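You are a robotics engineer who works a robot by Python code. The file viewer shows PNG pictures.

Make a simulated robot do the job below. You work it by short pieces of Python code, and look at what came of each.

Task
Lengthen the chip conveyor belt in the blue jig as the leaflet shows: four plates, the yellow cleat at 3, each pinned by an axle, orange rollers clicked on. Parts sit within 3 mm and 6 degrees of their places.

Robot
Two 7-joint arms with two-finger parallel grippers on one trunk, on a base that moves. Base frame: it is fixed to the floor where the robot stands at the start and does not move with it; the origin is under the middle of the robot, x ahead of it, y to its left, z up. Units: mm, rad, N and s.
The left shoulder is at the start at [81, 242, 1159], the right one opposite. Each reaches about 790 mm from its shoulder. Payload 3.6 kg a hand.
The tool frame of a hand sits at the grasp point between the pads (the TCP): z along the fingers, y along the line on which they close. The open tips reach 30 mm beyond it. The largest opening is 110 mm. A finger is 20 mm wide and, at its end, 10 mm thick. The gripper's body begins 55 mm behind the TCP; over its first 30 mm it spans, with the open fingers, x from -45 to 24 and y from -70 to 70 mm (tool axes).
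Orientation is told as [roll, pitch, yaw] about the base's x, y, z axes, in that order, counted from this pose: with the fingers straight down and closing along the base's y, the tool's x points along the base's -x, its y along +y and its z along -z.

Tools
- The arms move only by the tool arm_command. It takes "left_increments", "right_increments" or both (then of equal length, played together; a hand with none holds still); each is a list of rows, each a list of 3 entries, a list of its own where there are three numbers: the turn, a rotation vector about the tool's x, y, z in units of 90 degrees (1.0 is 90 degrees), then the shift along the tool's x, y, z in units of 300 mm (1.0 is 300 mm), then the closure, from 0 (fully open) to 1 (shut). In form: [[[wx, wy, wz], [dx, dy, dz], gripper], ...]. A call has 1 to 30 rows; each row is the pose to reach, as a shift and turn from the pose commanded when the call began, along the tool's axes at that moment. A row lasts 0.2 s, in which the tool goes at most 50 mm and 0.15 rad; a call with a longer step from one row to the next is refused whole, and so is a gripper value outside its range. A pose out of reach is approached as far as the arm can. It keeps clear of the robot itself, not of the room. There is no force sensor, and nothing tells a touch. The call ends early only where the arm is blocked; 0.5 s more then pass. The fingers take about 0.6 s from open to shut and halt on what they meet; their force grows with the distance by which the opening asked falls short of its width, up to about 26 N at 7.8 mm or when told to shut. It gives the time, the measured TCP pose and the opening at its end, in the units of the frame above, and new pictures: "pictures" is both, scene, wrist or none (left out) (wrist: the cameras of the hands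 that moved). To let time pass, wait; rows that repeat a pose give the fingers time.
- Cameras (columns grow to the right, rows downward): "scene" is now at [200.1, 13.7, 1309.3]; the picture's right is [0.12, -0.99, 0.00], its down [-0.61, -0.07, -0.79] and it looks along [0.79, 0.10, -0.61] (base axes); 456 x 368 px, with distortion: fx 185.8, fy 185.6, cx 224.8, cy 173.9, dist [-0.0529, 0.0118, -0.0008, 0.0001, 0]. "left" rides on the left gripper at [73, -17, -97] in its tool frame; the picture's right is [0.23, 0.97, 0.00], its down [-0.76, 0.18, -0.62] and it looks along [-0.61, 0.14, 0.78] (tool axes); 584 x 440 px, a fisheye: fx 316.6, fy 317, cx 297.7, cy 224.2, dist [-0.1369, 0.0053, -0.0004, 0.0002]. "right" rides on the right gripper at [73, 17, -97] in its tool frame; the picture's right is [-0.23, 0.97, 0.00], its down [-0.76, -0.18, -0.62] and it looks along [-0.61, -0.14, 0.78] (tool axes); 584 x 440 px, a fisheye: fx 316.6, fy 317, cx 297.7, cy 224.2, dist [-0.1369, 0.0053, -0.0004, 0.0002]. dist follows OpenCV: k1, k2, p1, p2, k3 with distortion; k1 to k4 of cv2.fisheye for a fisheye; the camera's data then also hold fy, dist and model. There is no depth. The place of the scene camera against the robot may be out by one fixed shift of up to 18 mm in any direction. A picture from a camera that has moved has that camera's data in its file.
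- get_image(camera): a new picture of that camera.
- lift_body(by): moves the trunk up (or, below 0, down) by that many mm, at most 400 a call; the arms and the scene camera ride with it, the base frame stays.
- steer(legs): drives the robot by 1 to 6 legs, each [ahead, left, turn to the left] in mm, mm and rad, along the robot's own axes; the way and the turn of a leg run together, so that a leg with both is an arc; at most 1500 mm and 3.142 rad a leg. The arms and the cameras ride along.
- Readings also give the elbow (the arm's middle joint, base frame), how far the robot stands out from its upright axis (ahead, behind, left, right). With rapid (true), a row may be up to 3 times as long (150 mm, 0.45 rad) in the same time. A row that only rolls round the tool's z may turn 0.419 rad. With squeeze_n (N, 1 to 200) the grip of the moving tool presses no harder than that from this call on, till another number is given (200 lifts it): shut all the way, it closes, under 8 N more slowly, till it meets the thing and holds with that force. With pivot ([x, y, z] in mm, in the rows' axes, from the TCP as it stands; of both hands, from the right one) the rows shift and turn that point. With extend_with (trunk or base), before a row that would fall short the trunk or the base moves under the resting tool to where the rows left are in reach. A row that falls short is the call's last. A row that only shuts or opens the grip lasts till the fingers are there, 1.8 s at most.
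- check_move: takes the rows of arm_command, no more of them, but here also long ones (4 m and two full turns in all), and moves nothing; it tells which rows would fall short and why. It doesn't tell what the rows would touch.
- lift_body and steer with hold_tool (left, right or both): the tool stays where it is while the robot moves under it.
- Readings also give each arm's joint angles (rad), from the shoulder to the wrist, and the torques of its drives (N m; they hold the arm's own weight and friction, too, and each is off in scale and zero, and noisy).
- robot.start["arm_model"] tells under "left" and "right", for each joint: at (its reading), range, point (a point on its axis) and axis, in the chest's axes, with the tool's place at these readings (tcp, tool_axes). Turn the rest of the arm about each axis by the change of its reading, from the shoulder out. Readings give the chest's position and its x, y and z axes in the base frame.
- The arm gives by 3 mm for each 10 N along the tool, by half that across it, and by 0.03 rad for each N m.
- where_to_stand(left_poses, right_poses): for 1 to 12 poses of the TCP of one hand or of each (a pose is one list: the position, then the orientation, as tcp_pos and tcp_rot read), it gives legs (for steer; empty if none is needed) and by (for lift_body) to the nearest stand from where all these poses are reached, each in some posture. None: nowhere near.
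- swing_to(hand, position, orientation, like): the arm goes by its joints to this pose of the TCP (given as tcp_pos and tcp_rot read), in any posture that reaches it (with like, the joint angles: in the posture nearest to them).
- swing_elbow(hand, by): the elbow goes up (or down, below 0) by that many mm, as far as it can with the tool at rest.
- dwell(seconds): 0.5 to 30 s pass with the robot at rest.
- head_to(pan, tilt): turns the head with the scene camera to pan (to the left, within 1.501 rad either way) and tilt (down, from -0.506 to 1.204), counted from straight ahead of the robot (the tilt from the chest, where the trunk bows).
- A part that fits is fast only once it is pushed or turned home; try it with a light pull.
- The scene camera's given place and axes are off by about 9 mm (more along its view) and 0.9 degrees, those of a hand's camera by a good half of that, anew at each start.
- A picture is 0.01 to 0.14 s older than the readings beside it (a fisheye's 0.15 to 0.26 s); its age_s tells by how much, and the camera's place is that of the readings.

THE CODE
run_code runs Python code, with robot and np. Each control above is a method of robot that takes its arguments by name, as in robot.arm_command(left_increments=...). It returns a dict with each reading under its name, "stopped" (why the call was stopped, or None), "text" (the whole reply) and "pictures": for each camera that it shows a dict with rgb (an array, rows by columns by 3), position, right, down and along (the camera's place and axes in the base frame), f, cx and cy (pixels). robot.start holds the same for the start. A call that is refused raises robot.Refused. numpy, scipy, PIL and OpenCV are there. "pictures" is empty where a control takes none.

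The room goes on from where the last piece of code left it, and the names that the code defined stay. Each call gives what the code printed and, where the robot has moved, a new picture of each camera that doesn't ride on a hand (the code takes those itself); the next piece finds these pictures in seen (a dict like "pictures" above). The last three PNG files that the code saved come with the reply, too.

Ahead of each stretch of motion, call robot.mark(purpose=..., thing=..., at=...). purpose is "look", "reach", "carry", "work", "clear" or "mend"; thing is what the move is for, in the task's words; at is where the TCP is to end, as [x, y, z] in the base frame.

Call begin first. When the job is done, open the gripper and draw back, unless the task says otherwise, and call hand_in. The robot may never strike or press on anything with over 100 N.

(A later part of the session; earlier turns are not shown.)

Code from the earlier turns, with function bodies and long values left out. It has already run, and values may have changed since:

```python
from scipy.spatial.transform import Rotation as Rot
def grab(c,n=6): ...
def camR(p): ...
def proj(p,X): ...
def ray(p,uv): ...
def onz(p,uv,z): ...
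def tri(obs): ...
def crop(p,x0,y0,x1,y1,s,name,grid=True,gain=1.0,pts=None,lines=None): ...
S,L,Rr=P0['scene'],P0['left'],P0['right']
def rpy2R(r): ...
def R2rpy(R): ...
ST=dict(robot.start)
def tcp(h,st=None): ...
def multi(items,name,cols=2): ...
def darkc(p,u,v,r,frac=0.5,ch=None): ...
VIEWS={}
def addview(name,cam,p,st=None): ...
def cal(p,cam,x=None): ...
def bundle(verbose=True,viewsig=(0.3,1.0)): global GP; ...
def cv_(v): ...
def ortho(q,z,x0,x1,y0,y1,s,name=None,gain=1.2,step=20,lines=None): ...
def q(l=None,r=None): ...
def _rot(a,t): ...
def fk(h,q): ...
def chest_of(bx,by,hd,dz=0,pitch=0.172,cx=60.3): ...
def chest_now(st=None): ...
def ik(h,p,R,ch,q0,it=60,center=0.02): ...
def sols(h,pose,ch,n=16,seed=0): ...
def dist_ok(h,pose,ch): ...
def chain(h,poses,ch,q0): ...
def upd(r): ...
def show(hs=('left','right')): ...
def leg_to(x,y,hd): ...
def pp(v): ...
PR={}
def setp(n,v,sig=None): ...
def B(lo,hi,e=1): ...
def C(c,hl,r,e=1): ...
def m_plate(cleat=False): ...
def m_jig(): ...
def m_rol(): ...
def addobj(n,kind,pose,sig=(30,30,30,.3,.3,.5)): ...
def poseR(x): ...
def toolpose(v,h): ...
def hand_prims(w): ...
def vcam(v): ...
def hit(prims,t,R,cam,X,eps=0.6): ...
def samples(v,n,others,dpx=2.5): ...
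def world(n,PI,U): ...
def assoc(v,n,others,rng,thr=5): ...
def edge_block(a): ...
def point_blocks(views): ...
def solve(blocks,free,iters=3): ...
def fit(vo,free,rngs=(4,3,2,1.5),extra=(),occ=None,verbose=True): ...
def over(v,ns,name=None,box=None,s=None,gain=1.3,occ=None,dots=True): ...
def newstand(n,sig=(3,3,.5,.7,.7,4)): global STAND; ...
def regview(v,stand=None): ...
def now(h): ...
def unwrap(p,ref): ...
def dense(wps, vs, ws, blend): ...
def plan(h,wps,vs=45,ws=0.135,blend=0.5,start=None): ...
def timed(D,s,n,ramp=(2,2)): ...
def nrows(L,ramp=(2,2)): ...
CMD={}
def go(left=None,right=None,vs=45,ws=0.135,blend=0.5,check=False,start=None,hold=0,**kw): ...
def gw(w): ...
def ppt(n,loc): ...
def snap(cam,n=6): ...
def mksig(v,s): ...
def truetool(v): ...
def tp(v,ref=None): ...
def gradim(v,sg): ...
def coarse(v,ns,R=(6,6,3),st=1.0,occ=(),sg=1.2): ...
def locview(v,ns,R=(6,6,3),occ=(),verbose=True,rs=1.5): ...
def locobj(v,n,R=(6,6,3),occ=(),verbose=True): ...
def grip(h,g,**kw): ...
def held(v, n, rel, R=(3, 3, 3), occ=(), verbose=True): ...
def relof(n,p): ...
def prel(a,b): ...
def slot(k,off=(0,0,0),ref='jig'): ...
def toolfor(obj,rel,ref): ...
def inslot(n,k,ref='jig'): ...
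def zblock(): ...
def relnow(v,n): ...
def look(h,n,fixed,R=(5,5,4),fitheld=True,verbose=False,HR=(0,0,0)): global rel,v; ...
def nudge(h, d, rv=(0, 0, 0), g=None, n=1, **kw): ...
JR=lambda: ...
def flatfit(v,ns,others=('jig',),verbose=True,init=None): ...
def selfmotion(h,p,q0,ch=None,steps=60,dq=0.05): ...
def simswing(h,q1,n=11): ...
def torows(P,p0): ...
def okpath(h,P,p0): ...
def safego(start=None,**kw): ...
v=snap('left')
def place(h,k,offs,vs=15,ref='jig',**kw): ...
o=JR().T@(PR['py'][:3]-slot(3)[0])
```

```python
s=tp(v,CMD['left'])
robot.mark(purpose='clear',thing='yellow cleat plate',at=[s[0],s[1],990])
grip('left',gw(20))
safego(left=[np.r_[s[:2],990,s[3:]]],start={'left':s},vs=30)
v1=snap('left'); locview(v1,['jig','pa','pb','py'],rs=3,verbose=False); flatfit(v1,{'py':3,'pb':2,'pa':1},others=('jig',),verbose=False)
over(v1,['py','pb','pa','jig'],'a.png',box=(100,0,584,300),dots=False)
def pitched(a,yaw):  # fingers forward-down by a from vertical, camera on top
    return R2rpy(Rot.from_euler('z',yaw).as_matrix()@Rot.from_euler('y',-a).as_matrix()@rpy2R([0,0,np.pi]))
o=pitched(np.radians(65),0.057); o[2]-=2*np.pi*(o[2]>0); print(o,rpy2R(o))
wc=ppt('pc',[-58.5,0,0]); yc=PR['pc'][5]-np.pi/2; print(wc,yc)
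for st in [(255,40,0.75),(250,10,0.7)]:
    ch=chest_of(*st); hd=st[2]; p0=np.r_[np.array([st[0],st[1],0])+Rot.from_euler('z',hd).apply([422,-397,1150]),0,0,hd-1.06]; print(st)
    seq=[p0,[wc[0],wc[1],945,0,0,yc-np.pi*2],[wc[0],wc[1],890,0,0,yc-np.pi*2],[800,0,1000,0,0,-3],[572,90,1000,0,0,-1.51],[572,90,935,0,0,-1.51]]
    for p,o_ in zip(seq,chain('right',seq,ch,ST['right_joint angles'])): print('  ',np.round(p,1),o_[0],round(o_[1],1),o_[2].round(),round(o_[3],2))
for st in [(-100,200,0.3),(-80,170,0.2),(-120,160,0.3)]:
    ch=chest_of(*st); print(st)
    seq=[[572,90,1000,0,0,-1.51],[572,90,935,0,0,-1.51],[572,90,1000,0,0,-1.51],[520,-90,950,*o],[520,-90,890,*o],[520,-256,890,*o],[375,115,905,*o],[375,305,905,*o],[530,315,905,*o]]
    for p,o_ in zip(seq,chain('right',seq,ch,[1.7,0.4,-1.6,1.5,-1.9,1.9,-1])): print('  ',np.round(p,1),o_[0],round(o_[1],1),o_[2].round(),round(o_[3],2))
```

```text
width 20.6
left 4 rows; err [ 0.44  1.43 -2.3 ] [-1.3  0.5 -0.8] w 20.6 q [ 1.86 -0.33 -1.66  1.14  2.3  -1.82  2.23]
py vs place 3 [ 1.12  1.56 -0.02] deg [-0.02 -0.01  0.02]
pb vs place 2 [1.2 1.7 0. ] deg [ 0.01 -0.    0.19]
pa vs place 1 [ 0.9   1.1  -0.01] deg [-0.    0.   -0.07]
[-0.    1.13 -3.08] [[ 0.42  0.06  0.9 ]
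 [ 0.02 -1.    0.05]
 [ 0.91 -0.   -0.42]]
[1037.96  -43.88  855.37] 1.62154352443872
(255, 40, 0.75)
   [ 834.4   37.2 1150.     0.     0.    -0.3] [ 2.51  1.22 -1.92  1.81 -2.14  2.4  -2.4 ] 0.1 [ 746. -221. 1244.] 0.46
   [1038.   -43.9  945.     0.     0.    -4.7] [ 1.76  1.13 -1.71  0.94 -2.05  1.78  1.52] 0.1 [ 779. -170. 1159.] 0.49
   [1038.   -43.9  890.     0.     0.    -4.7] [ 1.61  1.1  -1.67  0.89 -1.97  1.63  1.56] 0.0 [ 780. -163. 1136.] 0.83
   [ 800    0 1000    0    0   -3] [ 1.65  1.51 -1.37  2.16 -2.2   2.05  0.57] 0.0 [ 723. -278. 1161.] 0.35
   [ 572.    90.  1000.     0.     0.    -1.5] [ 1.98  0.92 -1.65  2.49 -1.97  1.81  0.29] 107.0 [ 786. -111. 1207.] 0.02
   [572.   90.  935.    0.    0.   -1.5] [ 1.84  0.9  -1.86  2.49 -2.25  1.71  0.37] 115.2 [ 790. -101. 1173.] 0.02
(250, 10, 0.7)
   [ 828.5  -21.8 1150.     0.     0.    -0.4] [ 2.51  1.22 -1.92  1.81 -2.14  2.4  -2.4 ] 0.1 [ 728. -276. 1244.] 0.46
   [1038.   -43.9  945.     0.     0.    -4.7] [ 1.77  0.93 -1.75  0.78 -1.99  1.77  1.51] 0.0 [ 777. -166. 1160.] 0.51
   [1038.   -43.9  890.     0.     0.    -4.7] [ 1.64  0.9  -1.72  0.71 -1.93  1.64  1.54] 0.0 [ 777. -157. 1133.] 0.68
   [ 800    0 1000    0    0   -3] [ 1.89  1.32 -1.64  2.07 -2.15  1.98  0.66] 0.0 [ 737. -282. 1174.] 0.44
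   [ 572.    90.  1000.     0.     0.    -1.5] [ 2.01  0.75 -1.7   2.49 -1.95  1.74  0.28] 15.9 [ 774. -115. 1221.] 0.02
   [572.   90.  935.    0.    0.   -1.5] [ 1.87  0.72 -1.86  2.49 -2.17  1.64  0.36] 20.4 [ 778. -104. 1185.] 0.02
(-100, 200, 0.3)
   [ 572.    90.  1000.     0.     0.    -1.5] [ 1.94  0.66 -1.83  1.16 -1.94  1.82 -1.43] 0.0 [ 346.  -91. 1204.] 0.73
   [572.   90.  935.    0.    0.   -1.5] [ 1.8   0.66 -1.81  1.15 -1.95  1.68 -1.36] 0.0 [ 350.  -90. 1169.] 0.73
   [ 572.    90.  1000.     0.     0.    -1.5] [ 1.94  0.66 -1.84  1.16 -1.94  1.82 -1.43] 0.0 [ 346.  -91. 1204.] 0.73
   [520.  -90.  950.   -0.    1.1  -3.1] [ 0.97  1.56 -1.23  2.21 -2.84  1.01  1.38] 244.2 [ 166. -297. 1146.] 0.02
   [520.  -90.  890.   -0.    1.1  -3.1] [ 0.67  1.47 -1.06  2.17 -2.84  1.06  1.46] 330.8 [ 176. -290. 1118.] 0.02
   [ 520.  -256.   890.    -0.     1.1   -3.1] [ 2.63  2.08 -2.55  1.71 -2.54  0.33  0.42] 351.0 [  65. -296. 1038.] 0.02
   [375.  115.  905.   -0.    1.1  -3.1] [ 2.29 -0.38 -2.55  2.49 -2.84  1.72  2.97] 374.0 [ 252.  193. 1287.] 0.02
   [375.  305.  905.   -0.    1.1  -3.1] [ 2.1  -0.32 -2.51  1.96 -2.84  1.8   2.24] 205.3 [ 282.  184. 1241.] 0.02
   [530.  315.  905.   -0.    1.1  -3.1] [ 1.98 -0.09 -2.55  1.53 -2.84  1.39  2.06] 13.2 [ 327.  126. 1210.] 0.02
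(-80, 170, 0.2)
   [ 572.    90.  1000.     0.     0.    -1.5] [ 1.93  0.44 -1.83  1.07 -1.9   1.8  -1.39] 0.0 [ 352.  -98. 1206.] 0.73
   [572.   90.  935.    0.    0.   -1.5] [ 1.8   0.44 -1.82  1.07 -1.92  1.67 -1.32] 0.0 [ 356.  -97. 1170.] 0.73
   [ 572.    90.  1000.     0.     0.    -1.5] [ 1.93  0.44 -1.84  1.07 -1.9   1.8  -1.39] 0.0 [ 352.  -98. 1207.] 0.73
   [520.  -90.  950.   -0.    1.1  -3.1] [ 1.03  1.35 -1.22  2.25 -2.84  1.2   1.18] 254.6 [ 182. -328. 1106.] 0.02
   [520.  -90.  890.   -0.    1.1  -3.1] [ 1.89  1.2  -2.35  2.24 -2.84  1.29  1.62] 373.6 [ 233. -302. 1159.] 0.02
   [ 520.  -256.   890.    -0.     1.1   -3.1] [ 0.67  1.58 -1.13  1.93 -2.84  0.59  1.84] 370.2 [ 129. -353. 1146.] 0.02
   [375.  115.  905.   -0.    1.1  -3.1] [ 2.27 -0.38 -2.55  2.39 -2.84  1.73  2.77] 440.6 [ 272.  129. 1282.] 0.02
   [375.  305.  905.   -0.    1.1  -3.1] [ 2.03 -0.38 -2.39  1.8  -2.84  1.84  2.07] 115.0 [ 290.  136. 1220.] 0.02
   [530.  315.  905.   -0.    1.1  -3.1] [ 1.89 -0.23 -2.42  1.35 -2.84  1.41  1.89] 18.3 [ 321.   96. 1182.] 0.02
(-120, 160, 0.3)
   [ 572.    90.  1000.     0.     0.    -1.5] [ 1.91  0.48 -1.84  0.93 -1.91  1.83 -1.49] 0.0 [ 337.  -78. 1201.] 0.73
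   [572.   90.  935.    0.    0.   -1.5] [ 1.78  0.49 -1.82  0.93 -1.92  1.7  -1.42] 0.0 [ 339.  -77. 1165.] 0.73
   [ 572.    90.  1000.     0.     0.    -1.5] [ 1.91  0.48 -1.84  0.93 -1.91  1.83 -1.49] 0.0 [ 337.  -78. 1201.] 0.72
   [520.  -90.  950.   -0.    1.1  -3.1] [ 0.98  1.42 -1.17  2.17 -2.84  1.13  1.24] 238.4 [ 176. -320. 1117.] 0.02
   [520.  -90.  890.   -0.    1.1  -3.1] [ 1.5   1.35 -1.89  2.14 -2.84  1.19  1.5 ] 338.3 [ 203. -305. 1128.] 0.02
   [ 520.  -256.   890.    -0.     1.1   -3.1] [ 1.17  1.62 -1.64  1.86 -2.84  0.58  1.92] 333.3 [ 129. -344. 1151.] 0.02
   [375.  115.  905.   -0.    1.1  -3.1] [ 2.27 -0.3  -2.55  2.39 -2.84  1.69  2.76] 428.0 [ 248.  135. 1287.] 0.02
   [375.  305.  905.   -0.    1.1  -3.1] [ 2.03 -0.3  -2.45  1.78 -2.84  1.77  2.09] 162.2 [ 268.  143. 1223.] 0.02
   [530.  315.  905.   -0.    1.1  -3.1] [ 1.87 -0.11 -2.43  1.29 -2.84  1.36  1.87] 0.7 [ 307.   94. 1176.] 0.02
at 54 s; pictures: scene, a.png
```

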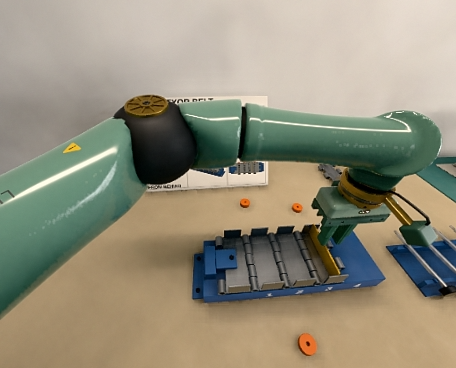

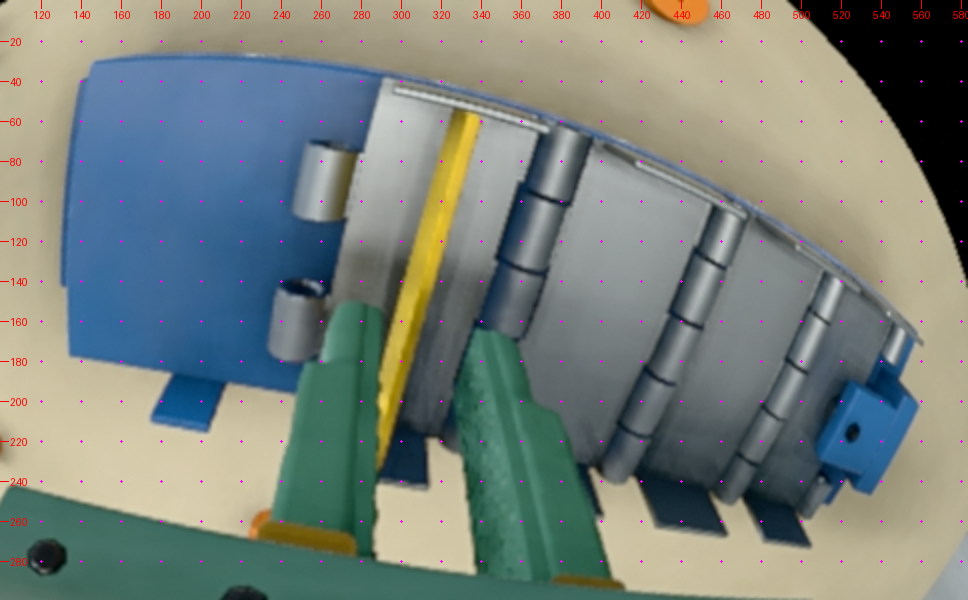

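```python
for st in [(-100,200,0.3),(-100,150,0.1)]:
  ch=chest_of(*st); print(st)
  for a in (65,):
    o=pitched(np.radians(a),0.057); o[2]-=2*np.pi*(o[2]>0)
    seq=[[520,-90,890,*o],[520,-256,890,*o],[520,-200,960,*o],[375,115,905,*o],[530,125,905,*o],[375,305,905,*o],[530,315,905,*o]]
    for q0 in sols('right',np.array(seq[0]),ch,n=24):
        print(' start',q0[0])
        for p,o_ in zip(seq,chain('right',seq,ch,q0[0])): print('    ',np.round(p[:3]),o_[0],round(o_[1],1),o_[2].round(),round(o_[3],2))
```

```text
(-100, 200, 0.3)
 start [ 1.17  1.46 -1.63  2.03 -0.   -0.94 -1.  ]
     [520 -90 890] [ 0.88  1.46 -1.32  2.03  0.01 -0.93 -1.05] 0.0 [ 182. -287. 1116.] 0.49
     [ 520 -256  890] [ 0.51  1.69 -1.13  1.7  -0.77 -0.49 -0.36] 0.0 [ 147. -304. 1175.] 0.5
     [ 520 -200  960] [ 0.38  1.84 -0.87  1.97 -0.26 -0.56 -0.74] 0.0 [ 143. -299. 1225.] 0.55
     [375 115 905] [ 0.29  0.7  -0.83  2.45  0.09 -1.88 -1.36] 0.1 [ 150. -170.  912.] 0.04
     [530 125 905] [ 0.66  0.7  -0.81  1.99  0.25 -1.52 -1.51] 0.0 [ 233. -143.  947.] 0.1
     [375 305 905] [ 0.47  0.03 -0.96  1.96 -0.14 -1.94 -1.51] 0.0 [146.  38. 866.] 0.43
     [530 315 905] [ 0.92  0.17 -1.02  1.53  0.16 -1.68 -1.4 ] 0.0 [269.  33. 943.] 0.44
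 start [ 0.64 -0.34  1.06  2.03  0.74 -1.46  2.58]
     [520 -90 890] [ 0.65 -0.35  1.08  2.03  0.74 -1.46  2.57] 0.1 [169. 116. 899.] 0.05
     [ 520 -256  890] [ 1.32  0.1   1.85  1.7   0.63 -1.93  2.02] 0.0 [ 330.   18. 1027.] 0.08
     [ 520 -200  960] [ 1.74  0.    1.97  1.97  0.31 -1.91  1.78] 0.0 [ 353.   59. 1149.] 0.4
     [375 115 905] [ 2.09 -0.38  2.55  2.49  1.21 -1.84  1.31] 450.8 [ 291.  173. 1240.] 0.02
     [530 125 905] [ 2.12 -0.38  2.55  2.1   0.64 -1.14  0.95] 462.0 [ 289.  173. 1247.] 0.02
     [375 305 905] [ 2.36 -0.38  2.55  2.49  2.84 -1.61  0.49] 1291.6 [ 261.  164. 1312.] 0.02
     [530 315 905] [ 2.63 -0.38  2.55  2.49  2.84 -1.17  0.08] 1343.7 [ 214.  150. 1373.] 0.02
 start [ 1.09  1.46 -1.55  2.03  2.65  0.94  1.64]
     [520 -90 890] [ 0.94  1.46 -1.39  2.03  2.65  0.93  1.62] 0.0 [ 184. -287. 1118.] 0.21
     [ 520 -256  890] [ 0.62  1.69 -1.22  1.7   2.13  0.47  2.51] 0.0 [ 145. -305. 1172.] 0.22
     [ 520 -200  960] [ 0.14  1.91 -0.72  1.97  2.47  0.61  2.3 ] 0.0 [ 160. -287. 1246.] 0.39
     [375 115 905] [-1.13  2.55  0.57  2.47  2.38  2.37  1.65] 115.1 [ 347.  -84. 1207.] 0.02
     [530 125 905] [-1.13  2.55  0.62  1.99  2.84  1.53  1.91] 96.1 [ 348.  -83. 1208.] 0.02
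     [375 305 905] [-1.13  2.55  0.95  2.22  2.45  2.79  1.4 ] 462.1 [ 348.  -77. 1216.] 0.02
     [530 315 905] [-1.13  2.55  1.01  1.79  2.84  1.87  1.6 ] 442.2 [ 348.  -77. 1217.] 0.02
(-100, 150, 0.1)
 start [ 1.22  1.04 -1.55  1.91  0.2  -1.07 -1.22]
     [520 -90 890] [ 1.04  1.02 -1.32  1.91  0.21 -1.06 -1.35] 0.0 [ 174. -319. 1045.] 0.6
     [ 520 -256  890] [ 0.85  1.33 -1.14  1.73  0.03 -0.48 -1.45] 0.0 [ 106. -370. 1089.] 0.61
     [ 520 -200  960] [ 1.02  1.33 -1.14  1.94  0.41 -0.76 -1.63] 0.0 [ 115. -370. 1103.] 0.57
     [375 115 905] [ 0.59  0.39 -1.1   2.2   0.13 -1.91 -1.41] 0.0 [ 146. -163.  893.] 0.24
     [530 125 905] [ 0.95  0.35 -1.11  1.69  0.24 -1.5  -1.49] 0.0 [ 232. -143.  954.] 0.35
     [375 305 905] [ 0.76 -0.18 -1.25  1.59  0.06 -1.96 -1.28] 0.1 [170.  16. 914.] 0.23
     [530 315 905] [ 1.23 -0.21 -1.41  1.    0.3  -1.47 -1.24] 0.0 [ 255.   37. 1017.] 0.19
 start [ 0.47 -0.38  0.52  1.91  0.46 -1.18  2.8 ]
     [520 -90 890] [ 0.47 -0.38  0.52  1.91  0.46 -1.18  2.8 ] 0.3 [104.  31. 886.] 0.02
     [ 520 -256  890] [ 0.84 -0.21  1.12  1.73  0.78 -1.55  2.44] 0.0 [199. -22. 923.] 0.03
     [ 520 -200  960] [ 0.93 -0.37  1.04  1.95  0.64 -1.69  2.58] 0.0 [210.  29. 953.] 0.03
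     [375 115 905] [-0.19 -0.38 -0.29  2.21 -0.31 -0.88  2.98] 186.1 [-85.  33. 882.] 0.02
     [530 125 905] [ 0.44 -0.38  0.1   1.75 -0.29 -0.94  2.98] 262.7 [ 96.  41. 887.] 0.02
     [375 305 905] [-0.21 -0.38 -0.45  1.78 -1.07 -0.66  2.98] 527.8 [-91.  37. 886.] 0.02
     [530 315 905] [ 0.6  -0.38  0.03  1.42 -0.82 -1.11  2.98] 648.3 [139.  47. 909.] 0.02
 start [ 1.26  1.04 -1.6   1.91  2.76  1.07  1.37]
     [520 -90 890] [ 1.16  1.04 -1.48  1.91  2.77  1.07  1.31] 0.0 [ 183. -320. 1061.] 0.09
     [ 520 -256  890] [ 1.42  1.34 -1.81  1.73  2.73  0.52  1.78] 0.0 [ 124. -369. 1122.] 0.07
     [ 520 -200  960] [ 2.    1.29 -2.28  1.95  2.84  0.73  1.56] 54.0 [ 140. -365. 1169.] 0.02
     [375 115 905] [ 0.51  0.35 -1.02  2.2   2.03  1.85  0.45] 42.0 [ 127. -154.  881.] 0.02
     [530 125 905] [ 0.64  0.1  -0.65  1.69  2.38  1.35  0.4 ] 0.0 [166. -80. 892.] 0.35
     [375 305 905] [ 0.67 -0.21 -1.17  1.59  1.87  1.87  0.53] 0.0 [146.  24. 902.] 0.19
     [530 315 905] [ 0.98 -0.3  -0.98  1.    2.25  1.37  0.81] 0.1 [212.  55. 972.] 0.1
at 54 s; pictures: none, as the robot has not moved
```

```python
def rob2w(p):
    bx,by,hd=ST['robot x, y, heading']; return np.array([bx,by,0])+Rot.from_euler('z',hd).apply(p)
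pk=rob2w([400,300,1090])
robot.mark(purpose='clear',thing='yellow cleat plate',at=pk.tolist())
s=now('left')
safego(left=[np.r_[s[0],s[1]+40,1030,s[3:]],np.r_[pk,0,0,-0.14]])
q(r=[[wc[0],wc[1],890,0,0,yc],[wc[0],wc[1],960,0,0,yc]])
print(leg_to(250,40,0.72))
# where the hands pass during the drive
bx,by,bh=ST['robot x, y, heading']; lg=leg_to(250,40,0.72)
for u in np.linspace(0,1,6):
    th=lg[2]*u; d=Rot.from_euler('z',bh+th/2).apply([lg[0]*u,lg[1]*u,0])*np.sinc(th/2/np.pi); b=np.array([bx,by,0])+d
    print(b[:2].round(),round(bh+th,2),'L',(b+Rot.from_euler('z',bh+th).apply([400,300,1090])).round(),'R',(b+Rot.from_euler('z',bh+th).apply([422,-397,1150])).round())
```

```text
left 13 rows; err [-2.95 -0.05  0.  ] [-5.  2.  6.] w 20.6 q [ 2.12  1.18 -1.57  2.13  2.69 -2.24  1.8 ]
legs: [[150.0, -375.0, 0.0], [0.0, 0.0, 1.571]]
by: 0.0
[-81.39842554302932, -354.2945737637975, 0.86]
[227. 392.] -0.14 L [ 665.  633. 1090.] R [ 590.  -60. 1150.]
[207. 322.] 0.03 L [ 598.  635. 1090.] R [ 642.  -61. 1150.]
[200. 250.] 0.2 L [ 530.  625. 1090.] R [ 693.  -54. 1150.]
[204. 177.] 0.38 L [ 466.  603. 1090.] R [ 742.  -37. 1150.]
[221. 107.] 0.55 L [ 406.  571. 1090.] R [ 788.  -12. 1150.]
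[250.  40.] 0.72 L [ 353.  529. 1090.] R [ 829.   20. 1150.]
at 57 s; pictures: scene
```

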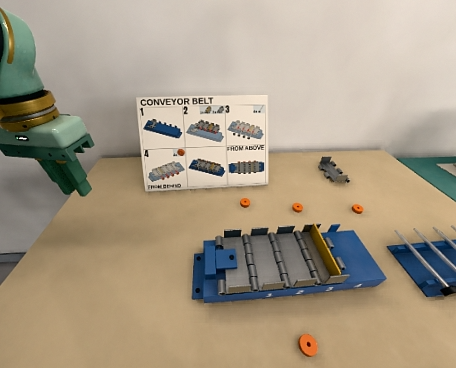

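```python
robot.mark(purpose='reach',thing='third grey plate',at=[wc[0],wc[1],890])
r=upd(robot.steer(legs=[leg_to(252,35,0.72)])); show(); print(ST['stands out'])
newstand('B')
v=snap('right'); over(v,['pc','jig','py'],'a.png',box=(0,0,584,320),s=2)
s=now('right'); tgt=np.r_[wc[:2],PR['pc'][2]+35,0,0,yc-2*np.pi]
wps=[np.r_[wc[:2],950,0,0,tgt[5],gw(30)]]
P=go(right=wps+[tgt],check=True)
```

```text
left [ 353.3  511.9 1091.2] [-0.001, 0.002, 0.738] w 20.6 q [ 2.13  1.18 -1.57  2.13  2.69 -2.24  1.8 ] el [76.7, 556.2, 1212.3]
right [ 838.    10.7 1148.6] [0.0, -0.003, -0.33] w 109.7 q [ 2.58  1.21 -2.    1.81 -2.1   2.37 -2.38] el [743.0, -248.4, 1248.2]
t 60.5 base [257.0, 27.5, 0.723] chest [303.9, 66.7, 1159.5]
[490.0, 289.0, 584.0, 594.0]
right 35 rows: every row is in reach
at 60 s; pictures: scene, a.png
```

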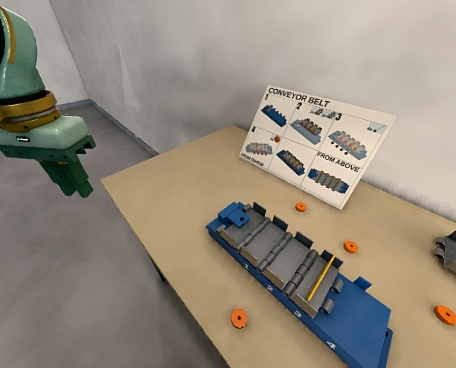

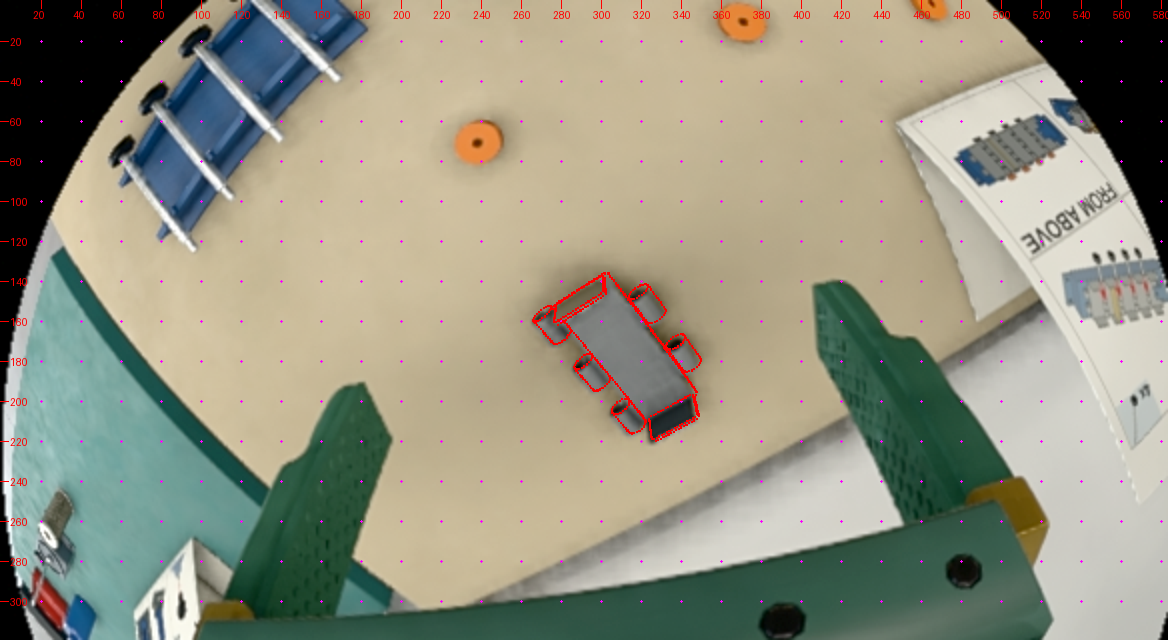

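```python
vs_=snap('scene'); q_=vcam(vs_)
crop(VIEWS[vs_]['p'],40,70,300,220,5,'a.png'); crop(VIEWS[vs_]['p'],230,80,400,215,7,'b.png',grid=False)
print('table rear edge',onz(vcam(v),[(246,300),(420,200),(480,165)],847.5))
print('skirting',onz(q_,[(88,106),(125,133),(158,158)],0))
locview(v,['pc'],rs=3)
```

```text
table rear edge [[1164.04 -319.35  847.5 ]
 [1113.97   79.1   847.5 ]
 [1105.94  210.08  847.5 ]]
skirting [[ 763.77 4899.81    0.  ]
 [ 947.44 3102.25    0.  ]
 [1034.02 2132.32    0.  ]]
fit: R30/pc n361 0.32
dv_R30 [ 1.06 -1.36 -2.07  1.1   1.72 -5.21] sd [1.21 1.27 0.92 2.69 2.59 2.05]
at 60 s; pictures: a.png, b.png
```

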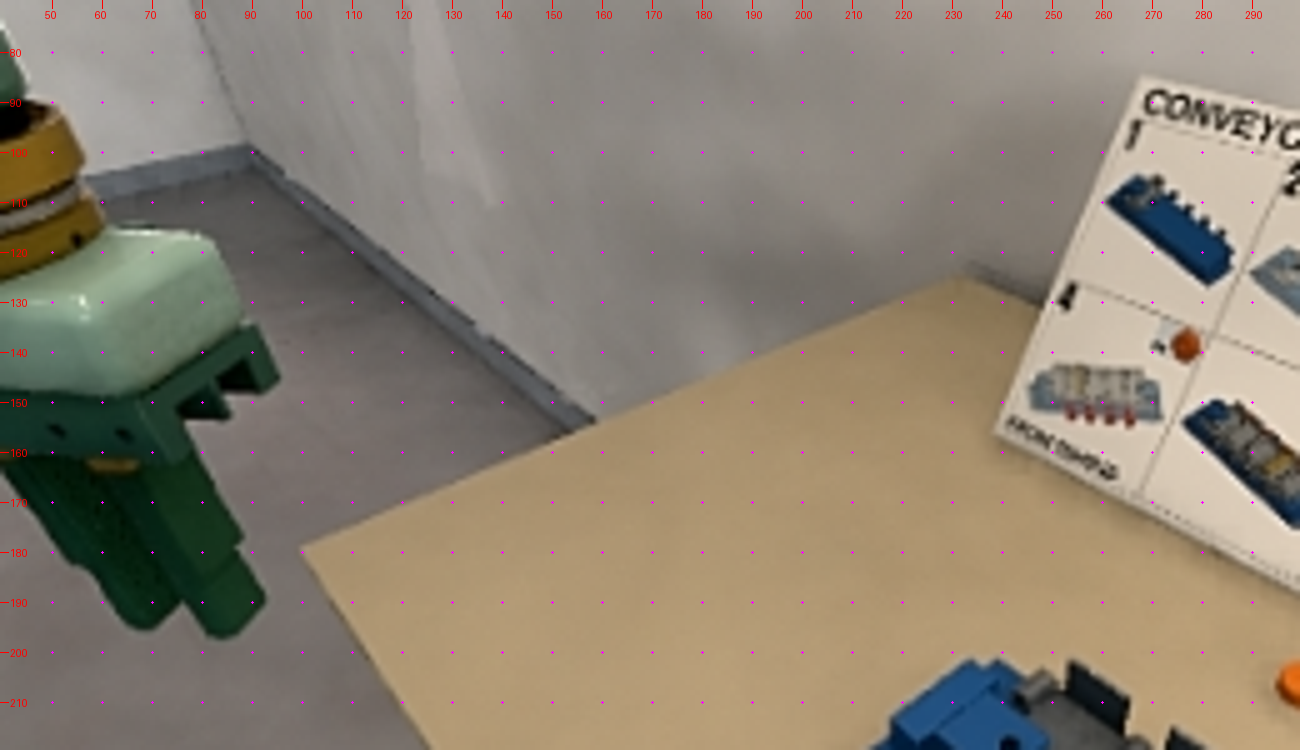

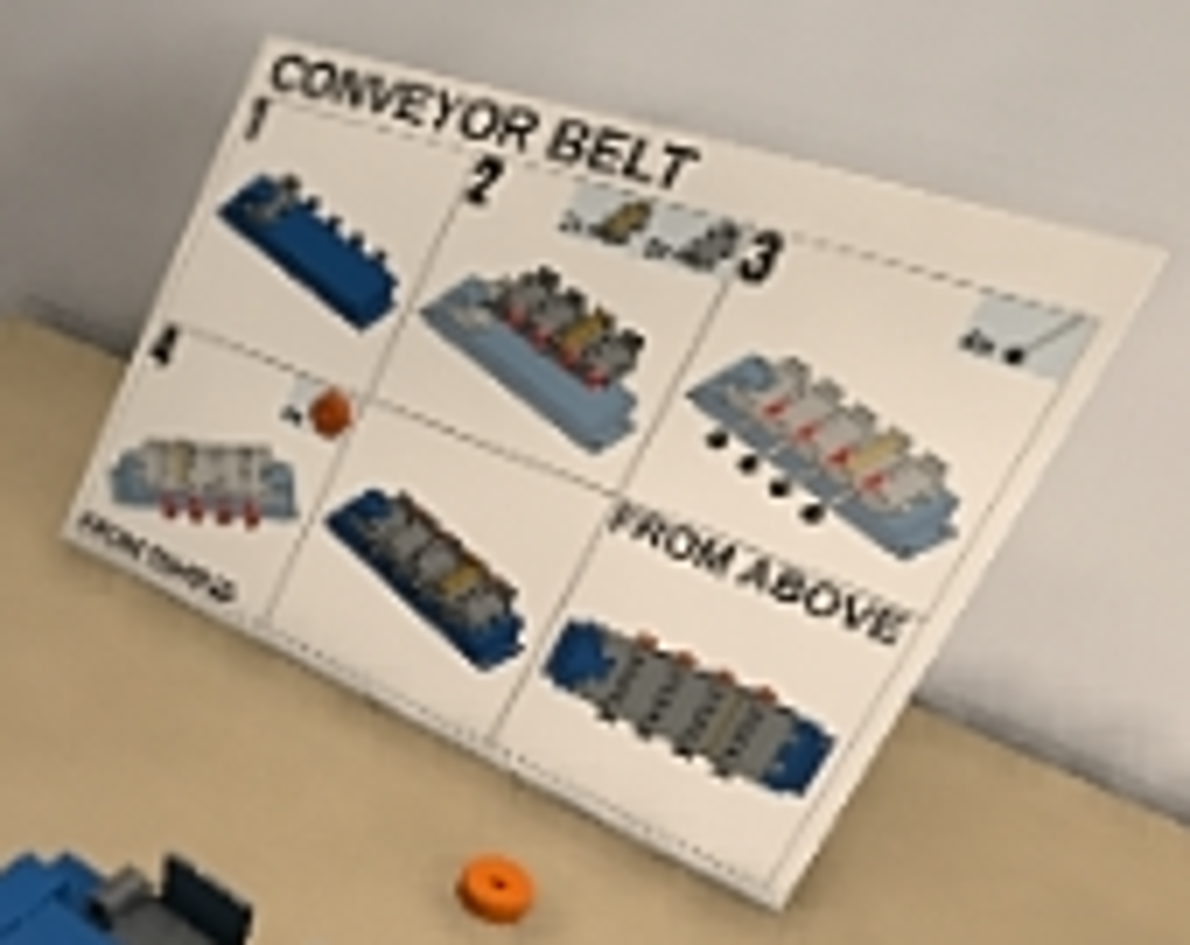

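```python
w_=onz(q_,[(152.5,157.3),(120,132),(89,107)],0); print(w_, 'wall at y=-44:',w_[:,0]+np.tan(PR['jig'][5])*(w_[:,1]+44))
crop(S,265,0,456,110,7,'a.png',gain=1.3)
q0=vcam('S0'); t,R=VIEWS['S0']['right']
for xs in (25,0,-20):
    r_=ray(q0,[(439.5,30),(424,65),(283,40),(281,59),(420,71)]); o=(q0['position']-t)@R; d=r_@R
    print(xs,(o+d*((xs-o[0])/d[:,0])[:,None]).round(0).tolist())
```

```text
[[ 988.45 2191.33    0.  ]
 [ 899.06 3189.28    0.  ]
 [ 767.04 4815.6     0.  ]] wall at y=-44: [1116.49 1084.26 1045.39]
25 [[25.0, -50.0, -100.0], [25.0, -54.0, -78.0], [25.0, 60.0, -90.0], [25.0, 60.0, -76.0], [25.0, -53.0, -74.0]]
0 [[0.0, -68.0, -100.0], [0.0, -72.0, -75.0], [0.0, 57.0, -89.0], [0.0, 56.0, -74.0], [0.0, -72.0, -71.0]]
-20 [[-20.0, -83.0, -101.0], [-20.0, -87.0, -74.0], [-20.0, 55.0, -88.0], [-20.0, 53.0, -72.0], [-20.0, -87.0, -68.0]]
at 60 s; pictures: a.png
```

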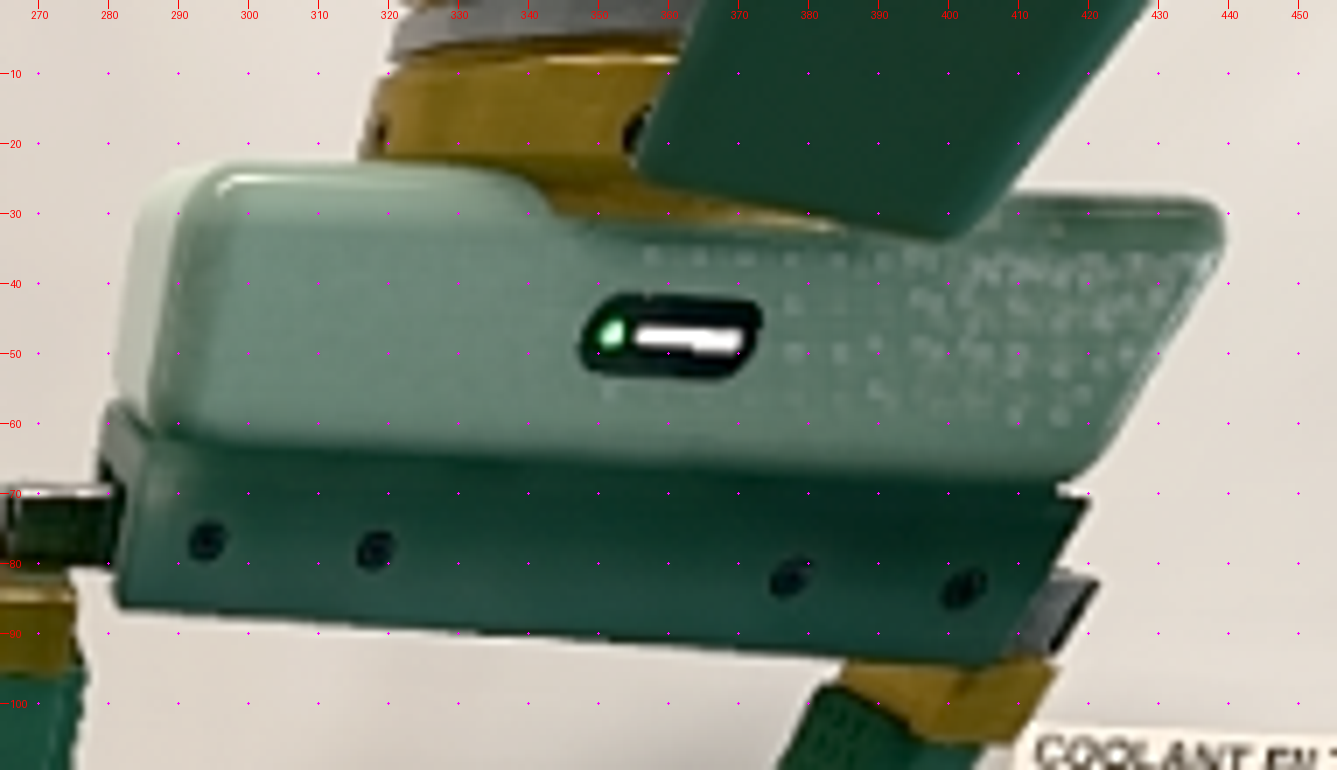

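```python
tgt=np.r_[wc[:2],PR['pc'][2]+35,0,0,yc-np.pi]; s=tp(v,tgt)
safego(right=[np.r_[wc[0]-6,wc[1],945,0,0,tgt[5],gw(30)]],start={'right':s})
v=snap('right'); locview(v,['pc'],rs=3); s=tp(v,tgt); print(s-tgt)
over(v,['pc'],'a.png',box=(0,0,584,320),s=2)
```

```text
right 11 rows; err [ 1.64 -2.62 -0.3 ] [ -3.   4. -10.] w 30.2 q [ 1.88  1.09 -1.9   0.98 -1.93  1.72 -1.54]
fit: R32/pc n684 0.40
dv_R32 [ -3.85  -3.28  -2.75   2.02   9.37 -13.73] sd [0.32 0.46 0.22 2.17 1.59 1.03]
[-6.25  0.37 53.58 -0.    0.    0.01]
at 63 s; pictures: scene, a.png
```

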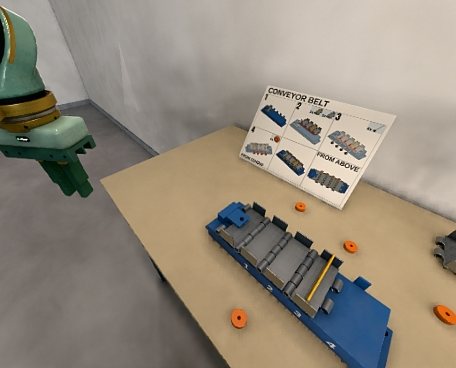

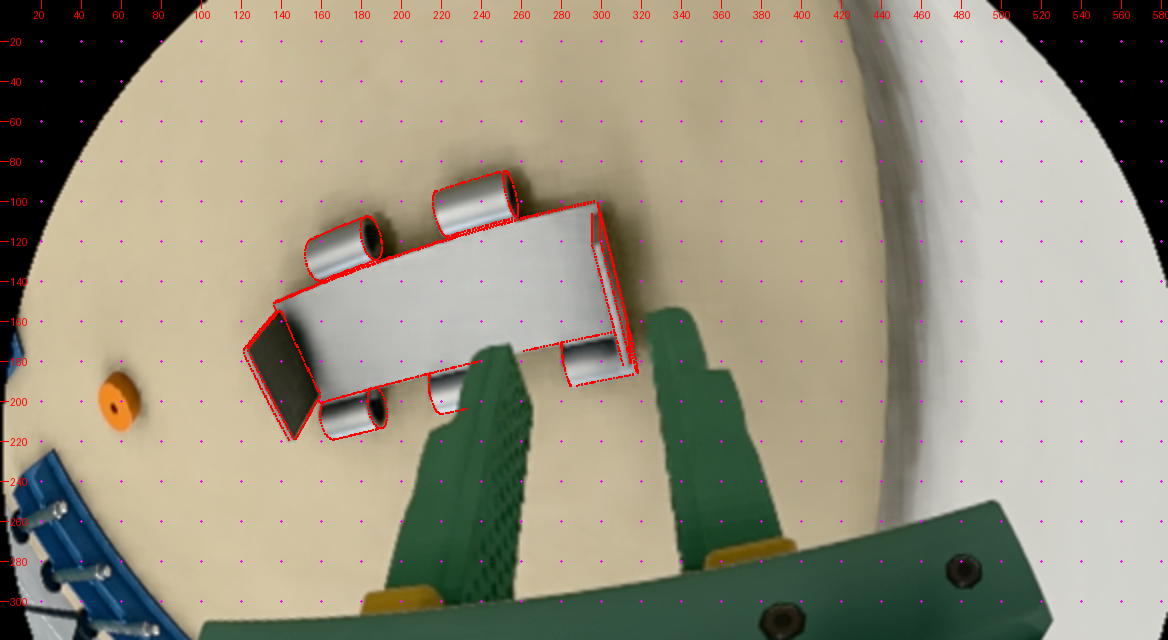

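```python
PR['pc'][5]=np.radians(183.6); setp('pc',PR['pc'],[30,30,3,.002,.002,.3]); locview(v,['pc'],rs=3)
wc=ppt('pc',[-58.5,0,0]); tgt=np.r_[wc[:2],PR['pc'][2]+35,0,0,PR['pc'][5]-1.5*np.pi]; s=tp(v,tgt); print(s-tgt)
safego(right=[np.r_[tgt[:2],922,tgt[3:],gw(24)],np.r_[tgt,gw(18)]],start={'right':s},vs=25)
v=snap('right'); locview(v,['pc'],rs=3); s=tp(v,tgt); print((s-tgt)[:3],(s-tgt)[3:]*1e3)
over(v,['pc'],'b.png',box=(50,60,400,320))
```

```text
fit: R32/pc n639 0.43
dv_R32 [ -3.55  -3.15  -2.27   3.92   9.71 -20.07] sd [0.35 0.5  0.25 2.33 1.75 1.17]
[-5.93 -0.62 53.14 -0.01  0.01 -0.  ]
right 4 rows; err [-1.12 -3.92  0.96] [  4.  -5. -17.] w 17.2 q [ 1.73  1.05 -1.86  0.91 -1.86  1.58 -1.51]
fit: R33/pc n767 0.46
dv_R33 [ -3.04  -3.62  -3.93   3.8    9.02 -14.6 ] sd [0.17 0.28 0.16 1.64 1.2  0.84]
[-0.94  1.08  1.08] [ 2.33 -3.93  0.89]
at 65 s; pictures: scene, b.png
```

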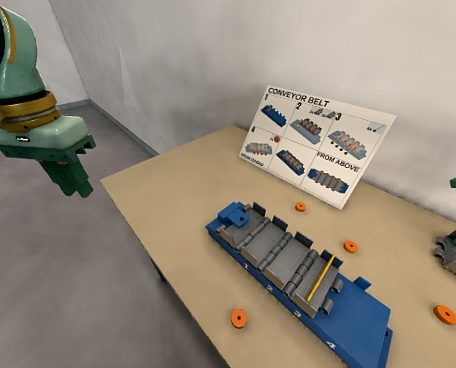

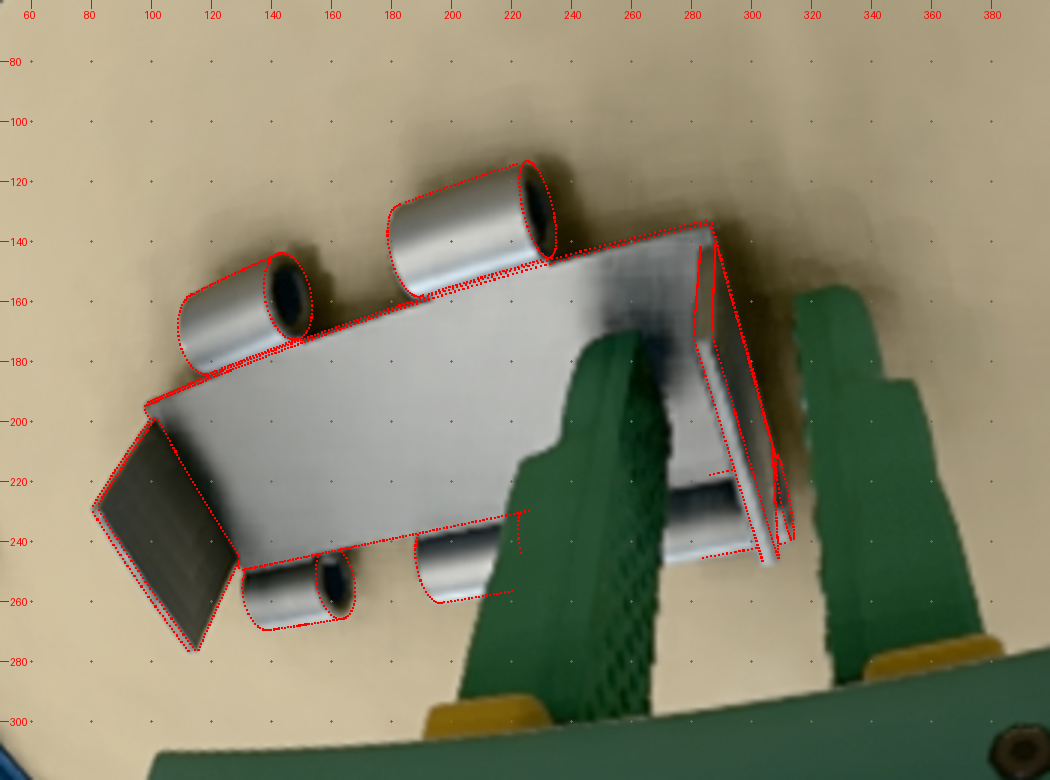

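```python
rel0=relof('pc',s); rel=(np.array([rel0[0][0],-58.6,rel0[0][2]]),rel0[1].copy())
grip('right',1.0)
robot.mark(purpose='carry',thing='third grey plate',at=[572,90,965])
safego(right=[np.r_[s[0]-5,s[1],950,s[3:]],np.r_[s[0]-50,s[1],1005,s[3:]]],start={'right':s},vs=35)
v=snap('right'); r2=held(v,'pc',rel,(1,1,2)); prel(r2,rel); rel=r2
over(v,['pc'],'b.png',box=(50,60,400,320))
lg=leg_to(-100,170,0.2); bx,by,bh=ST['robot x, y, heading']
def w2rob(p):
    bx,by,hd=ST['robot x, y, heading']; return Rot.from_euler('z',-hd).apply(np.array(p)-[bx,by,0])
for u in np.linspace(0,1,6):
    th=lg[2]*u; d=Rot.from_euler('z',bh+th/2).apply([lg[0]*u,lg[1]*u,0])*np.sinc(th/2/np.pi); b=np.array([bx,by,0])+d
    print(b[:2].round(),round(bh+th,2),[(b+Rot.from_euler('z',bh+th).apply(w2rob(ST[h+'_tcp_pos']))).round() for h in('left','right')])
```

```text
width 2.5
right 6 rows; err [ 0.52 -3.81 -1.3 ] [  4.7  -3.1 -18.9] w 2.5 q [ 2.08  1.23 -1.91  1.32 -2.09  1.92 -1.44]
fit: R34/pc n667 0.47
pc [929.84 -48.87 968.32] deg [   0.35    0.6  -177.35] sd [0.08 0.07 0.14] [0.11 0.11 0.05]
rel [ -1.34 -59.07  36.11] change [-0.39 -0.47  0.16] rot(obj axes) deg [0.07 0.22 0.11]
[257.  28.] 0.72 [array([ 354.,  513., 1090.]), array([ 987.,  -46., 1004.])]
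[180.  41.] 0.62 [array([ 328.,  513., 1090.]), array([ 899., -109., 1004.])]
[105.  62.] 0.51 [array([ 302.,  516., 1090.]), array([ 805., -162., 1004.])]
[33. 91.] 0.41 [array([ 276.,  522., 1090.]), array([ 706., -205., 1004.])]
[-35. 127.] 0.3 [array([ 251.,  531., 1090.]), array([ 602., -237., 1004.])]
[-100.  170.] 0.2 [array([ 227.,  542., 1090.]), array([ 496., -259., 1004.])]
at 67 s; pictures: scene, b.png
```

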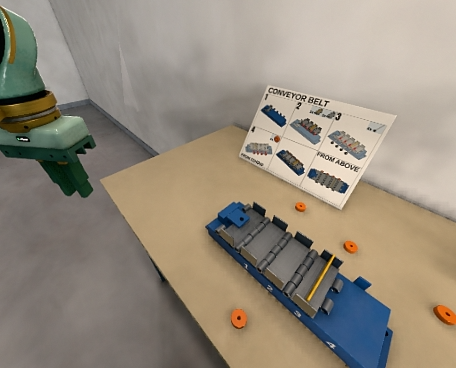

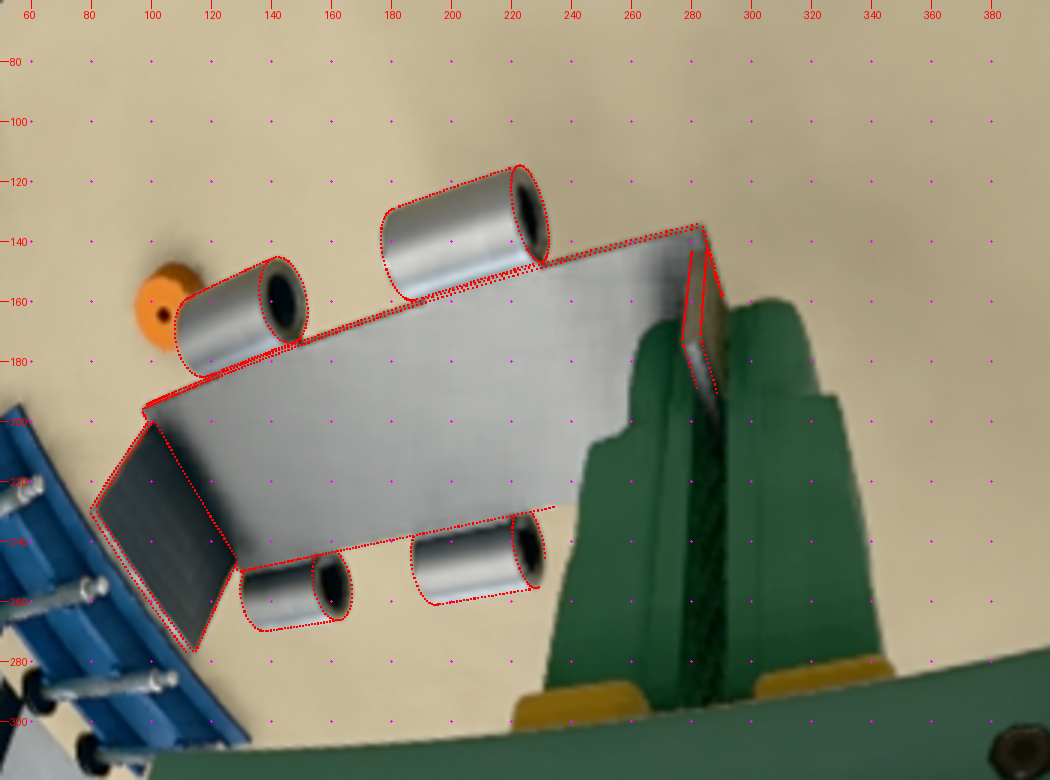

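```python
r=upd(robot.steer(legs=[lg])); show(); newstand('C')
vs_=snap('scene'); locview(vs_,['jig','pa','pb','py'],R=(8,8,4),rs=3); over(vs_,['jig','pa','pb','py'],'a.png',box=(130,120,400,240))
s=now('right'); T=toolfor(slot(4,(-1.5,-7,27)),rel,[0,0,0,0,0,-4.7]); print(s,T)
wps=[np.r_[T[0]-15,T[1]-60,1005,T[3:5],T[5]+.35],np.r_[T[0]-3,T[1]-8,992,T[3:5],T[5]+.02],T]
P=go(right=wps,check=True)
```

```text
left [ 227.3  538.9 1091. ] [-0.001, 0.001, 0.213] w 20.6 q [ 2.13  1.18 -1.57  2.13  2.69 -2.24  1.8 ] el [7.2, 716.3, 1212.3]
right [ 496.  -259.9 1004.2] [0.008, -0.006, -2.049] w 2.5 q [ 2.08  1.23 -1.91  1.32 -2.09  1.92 -1.44] el [208.8, -308.8, 1191.0]
t 69.8 base [-102.7, 166.6, 0.2] chest [-37.8, 176.7, 1159.5]
fit: S35/jig n171 0.29 S35/pa n138 0.46 S35/pb n139 0.46 S35/py n176 0.45
dv_S35 [-2.91 -2.78  1.26 -1.9   1.95 -0.43] sd [1.67 1.49 1.33 2.3  2.54 1.61]
[ 496.   -259.9  1004.2     0.01   -0.01   -2.05] [570.49  85.85 963.08  -0.    -0.    -4.66]
right 21 rows: every row is in reach
at 70 s; pictures: scene, a.png
```

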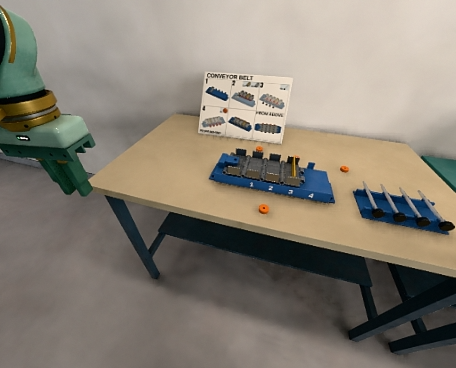

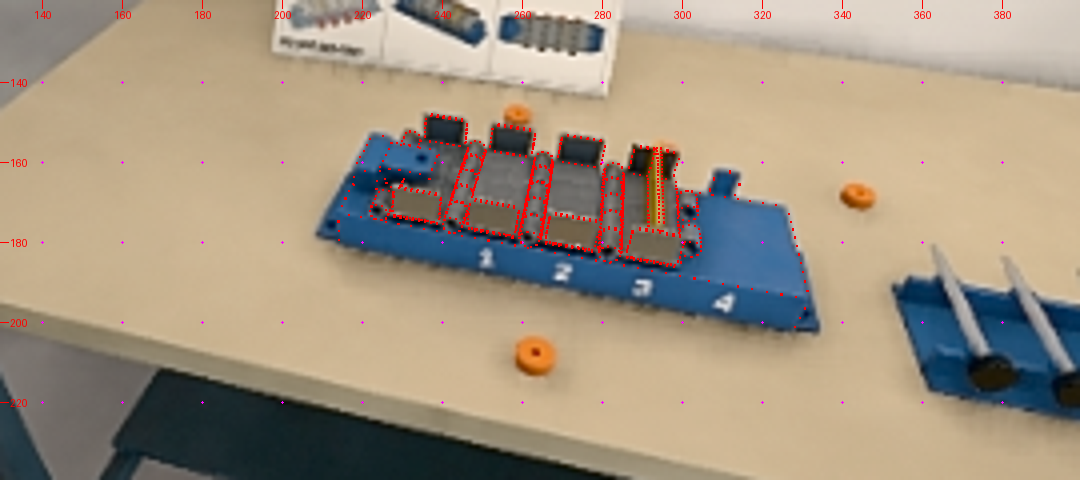

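```python
robot.mark(purpose='carry',thing='third grey plate',at=T[:3].tolist())
safego(right=wps)
look('right','pc',['jig','py'],R=(8,8,5),HR=(0,0,0)); inslot('pc',4)
over(v,['pc','py','jig'],'b.png',box=(20,20,380,320))
```

```text
right 21 rows; err [ 1.41 -1.35 -1.98] [ 1.9 -0.1  6. ] w 2.5 q [ 1.7   0.4  -1.48  0.95 -2.28  1.95  1.62]
fit: R36/jig n33 0.41 R36/py n112 0.19
dv_R36 [-0.96  0.08  2.64 -0.89 -0.14  1.16] sd [0.34 0.34 0.28 1.4  1.45 1.26]
rel [ -1.09 -58.62  35.75] change [ 0.25  0.44 -0.36] rot(obj axes) deg [0.02 0.14 0.15]
pc vs place 4 [ 1.59 -8.01 24.07] deg [0.12 0.27 0.38]
at 75 s; pictures: scene, b.png
```

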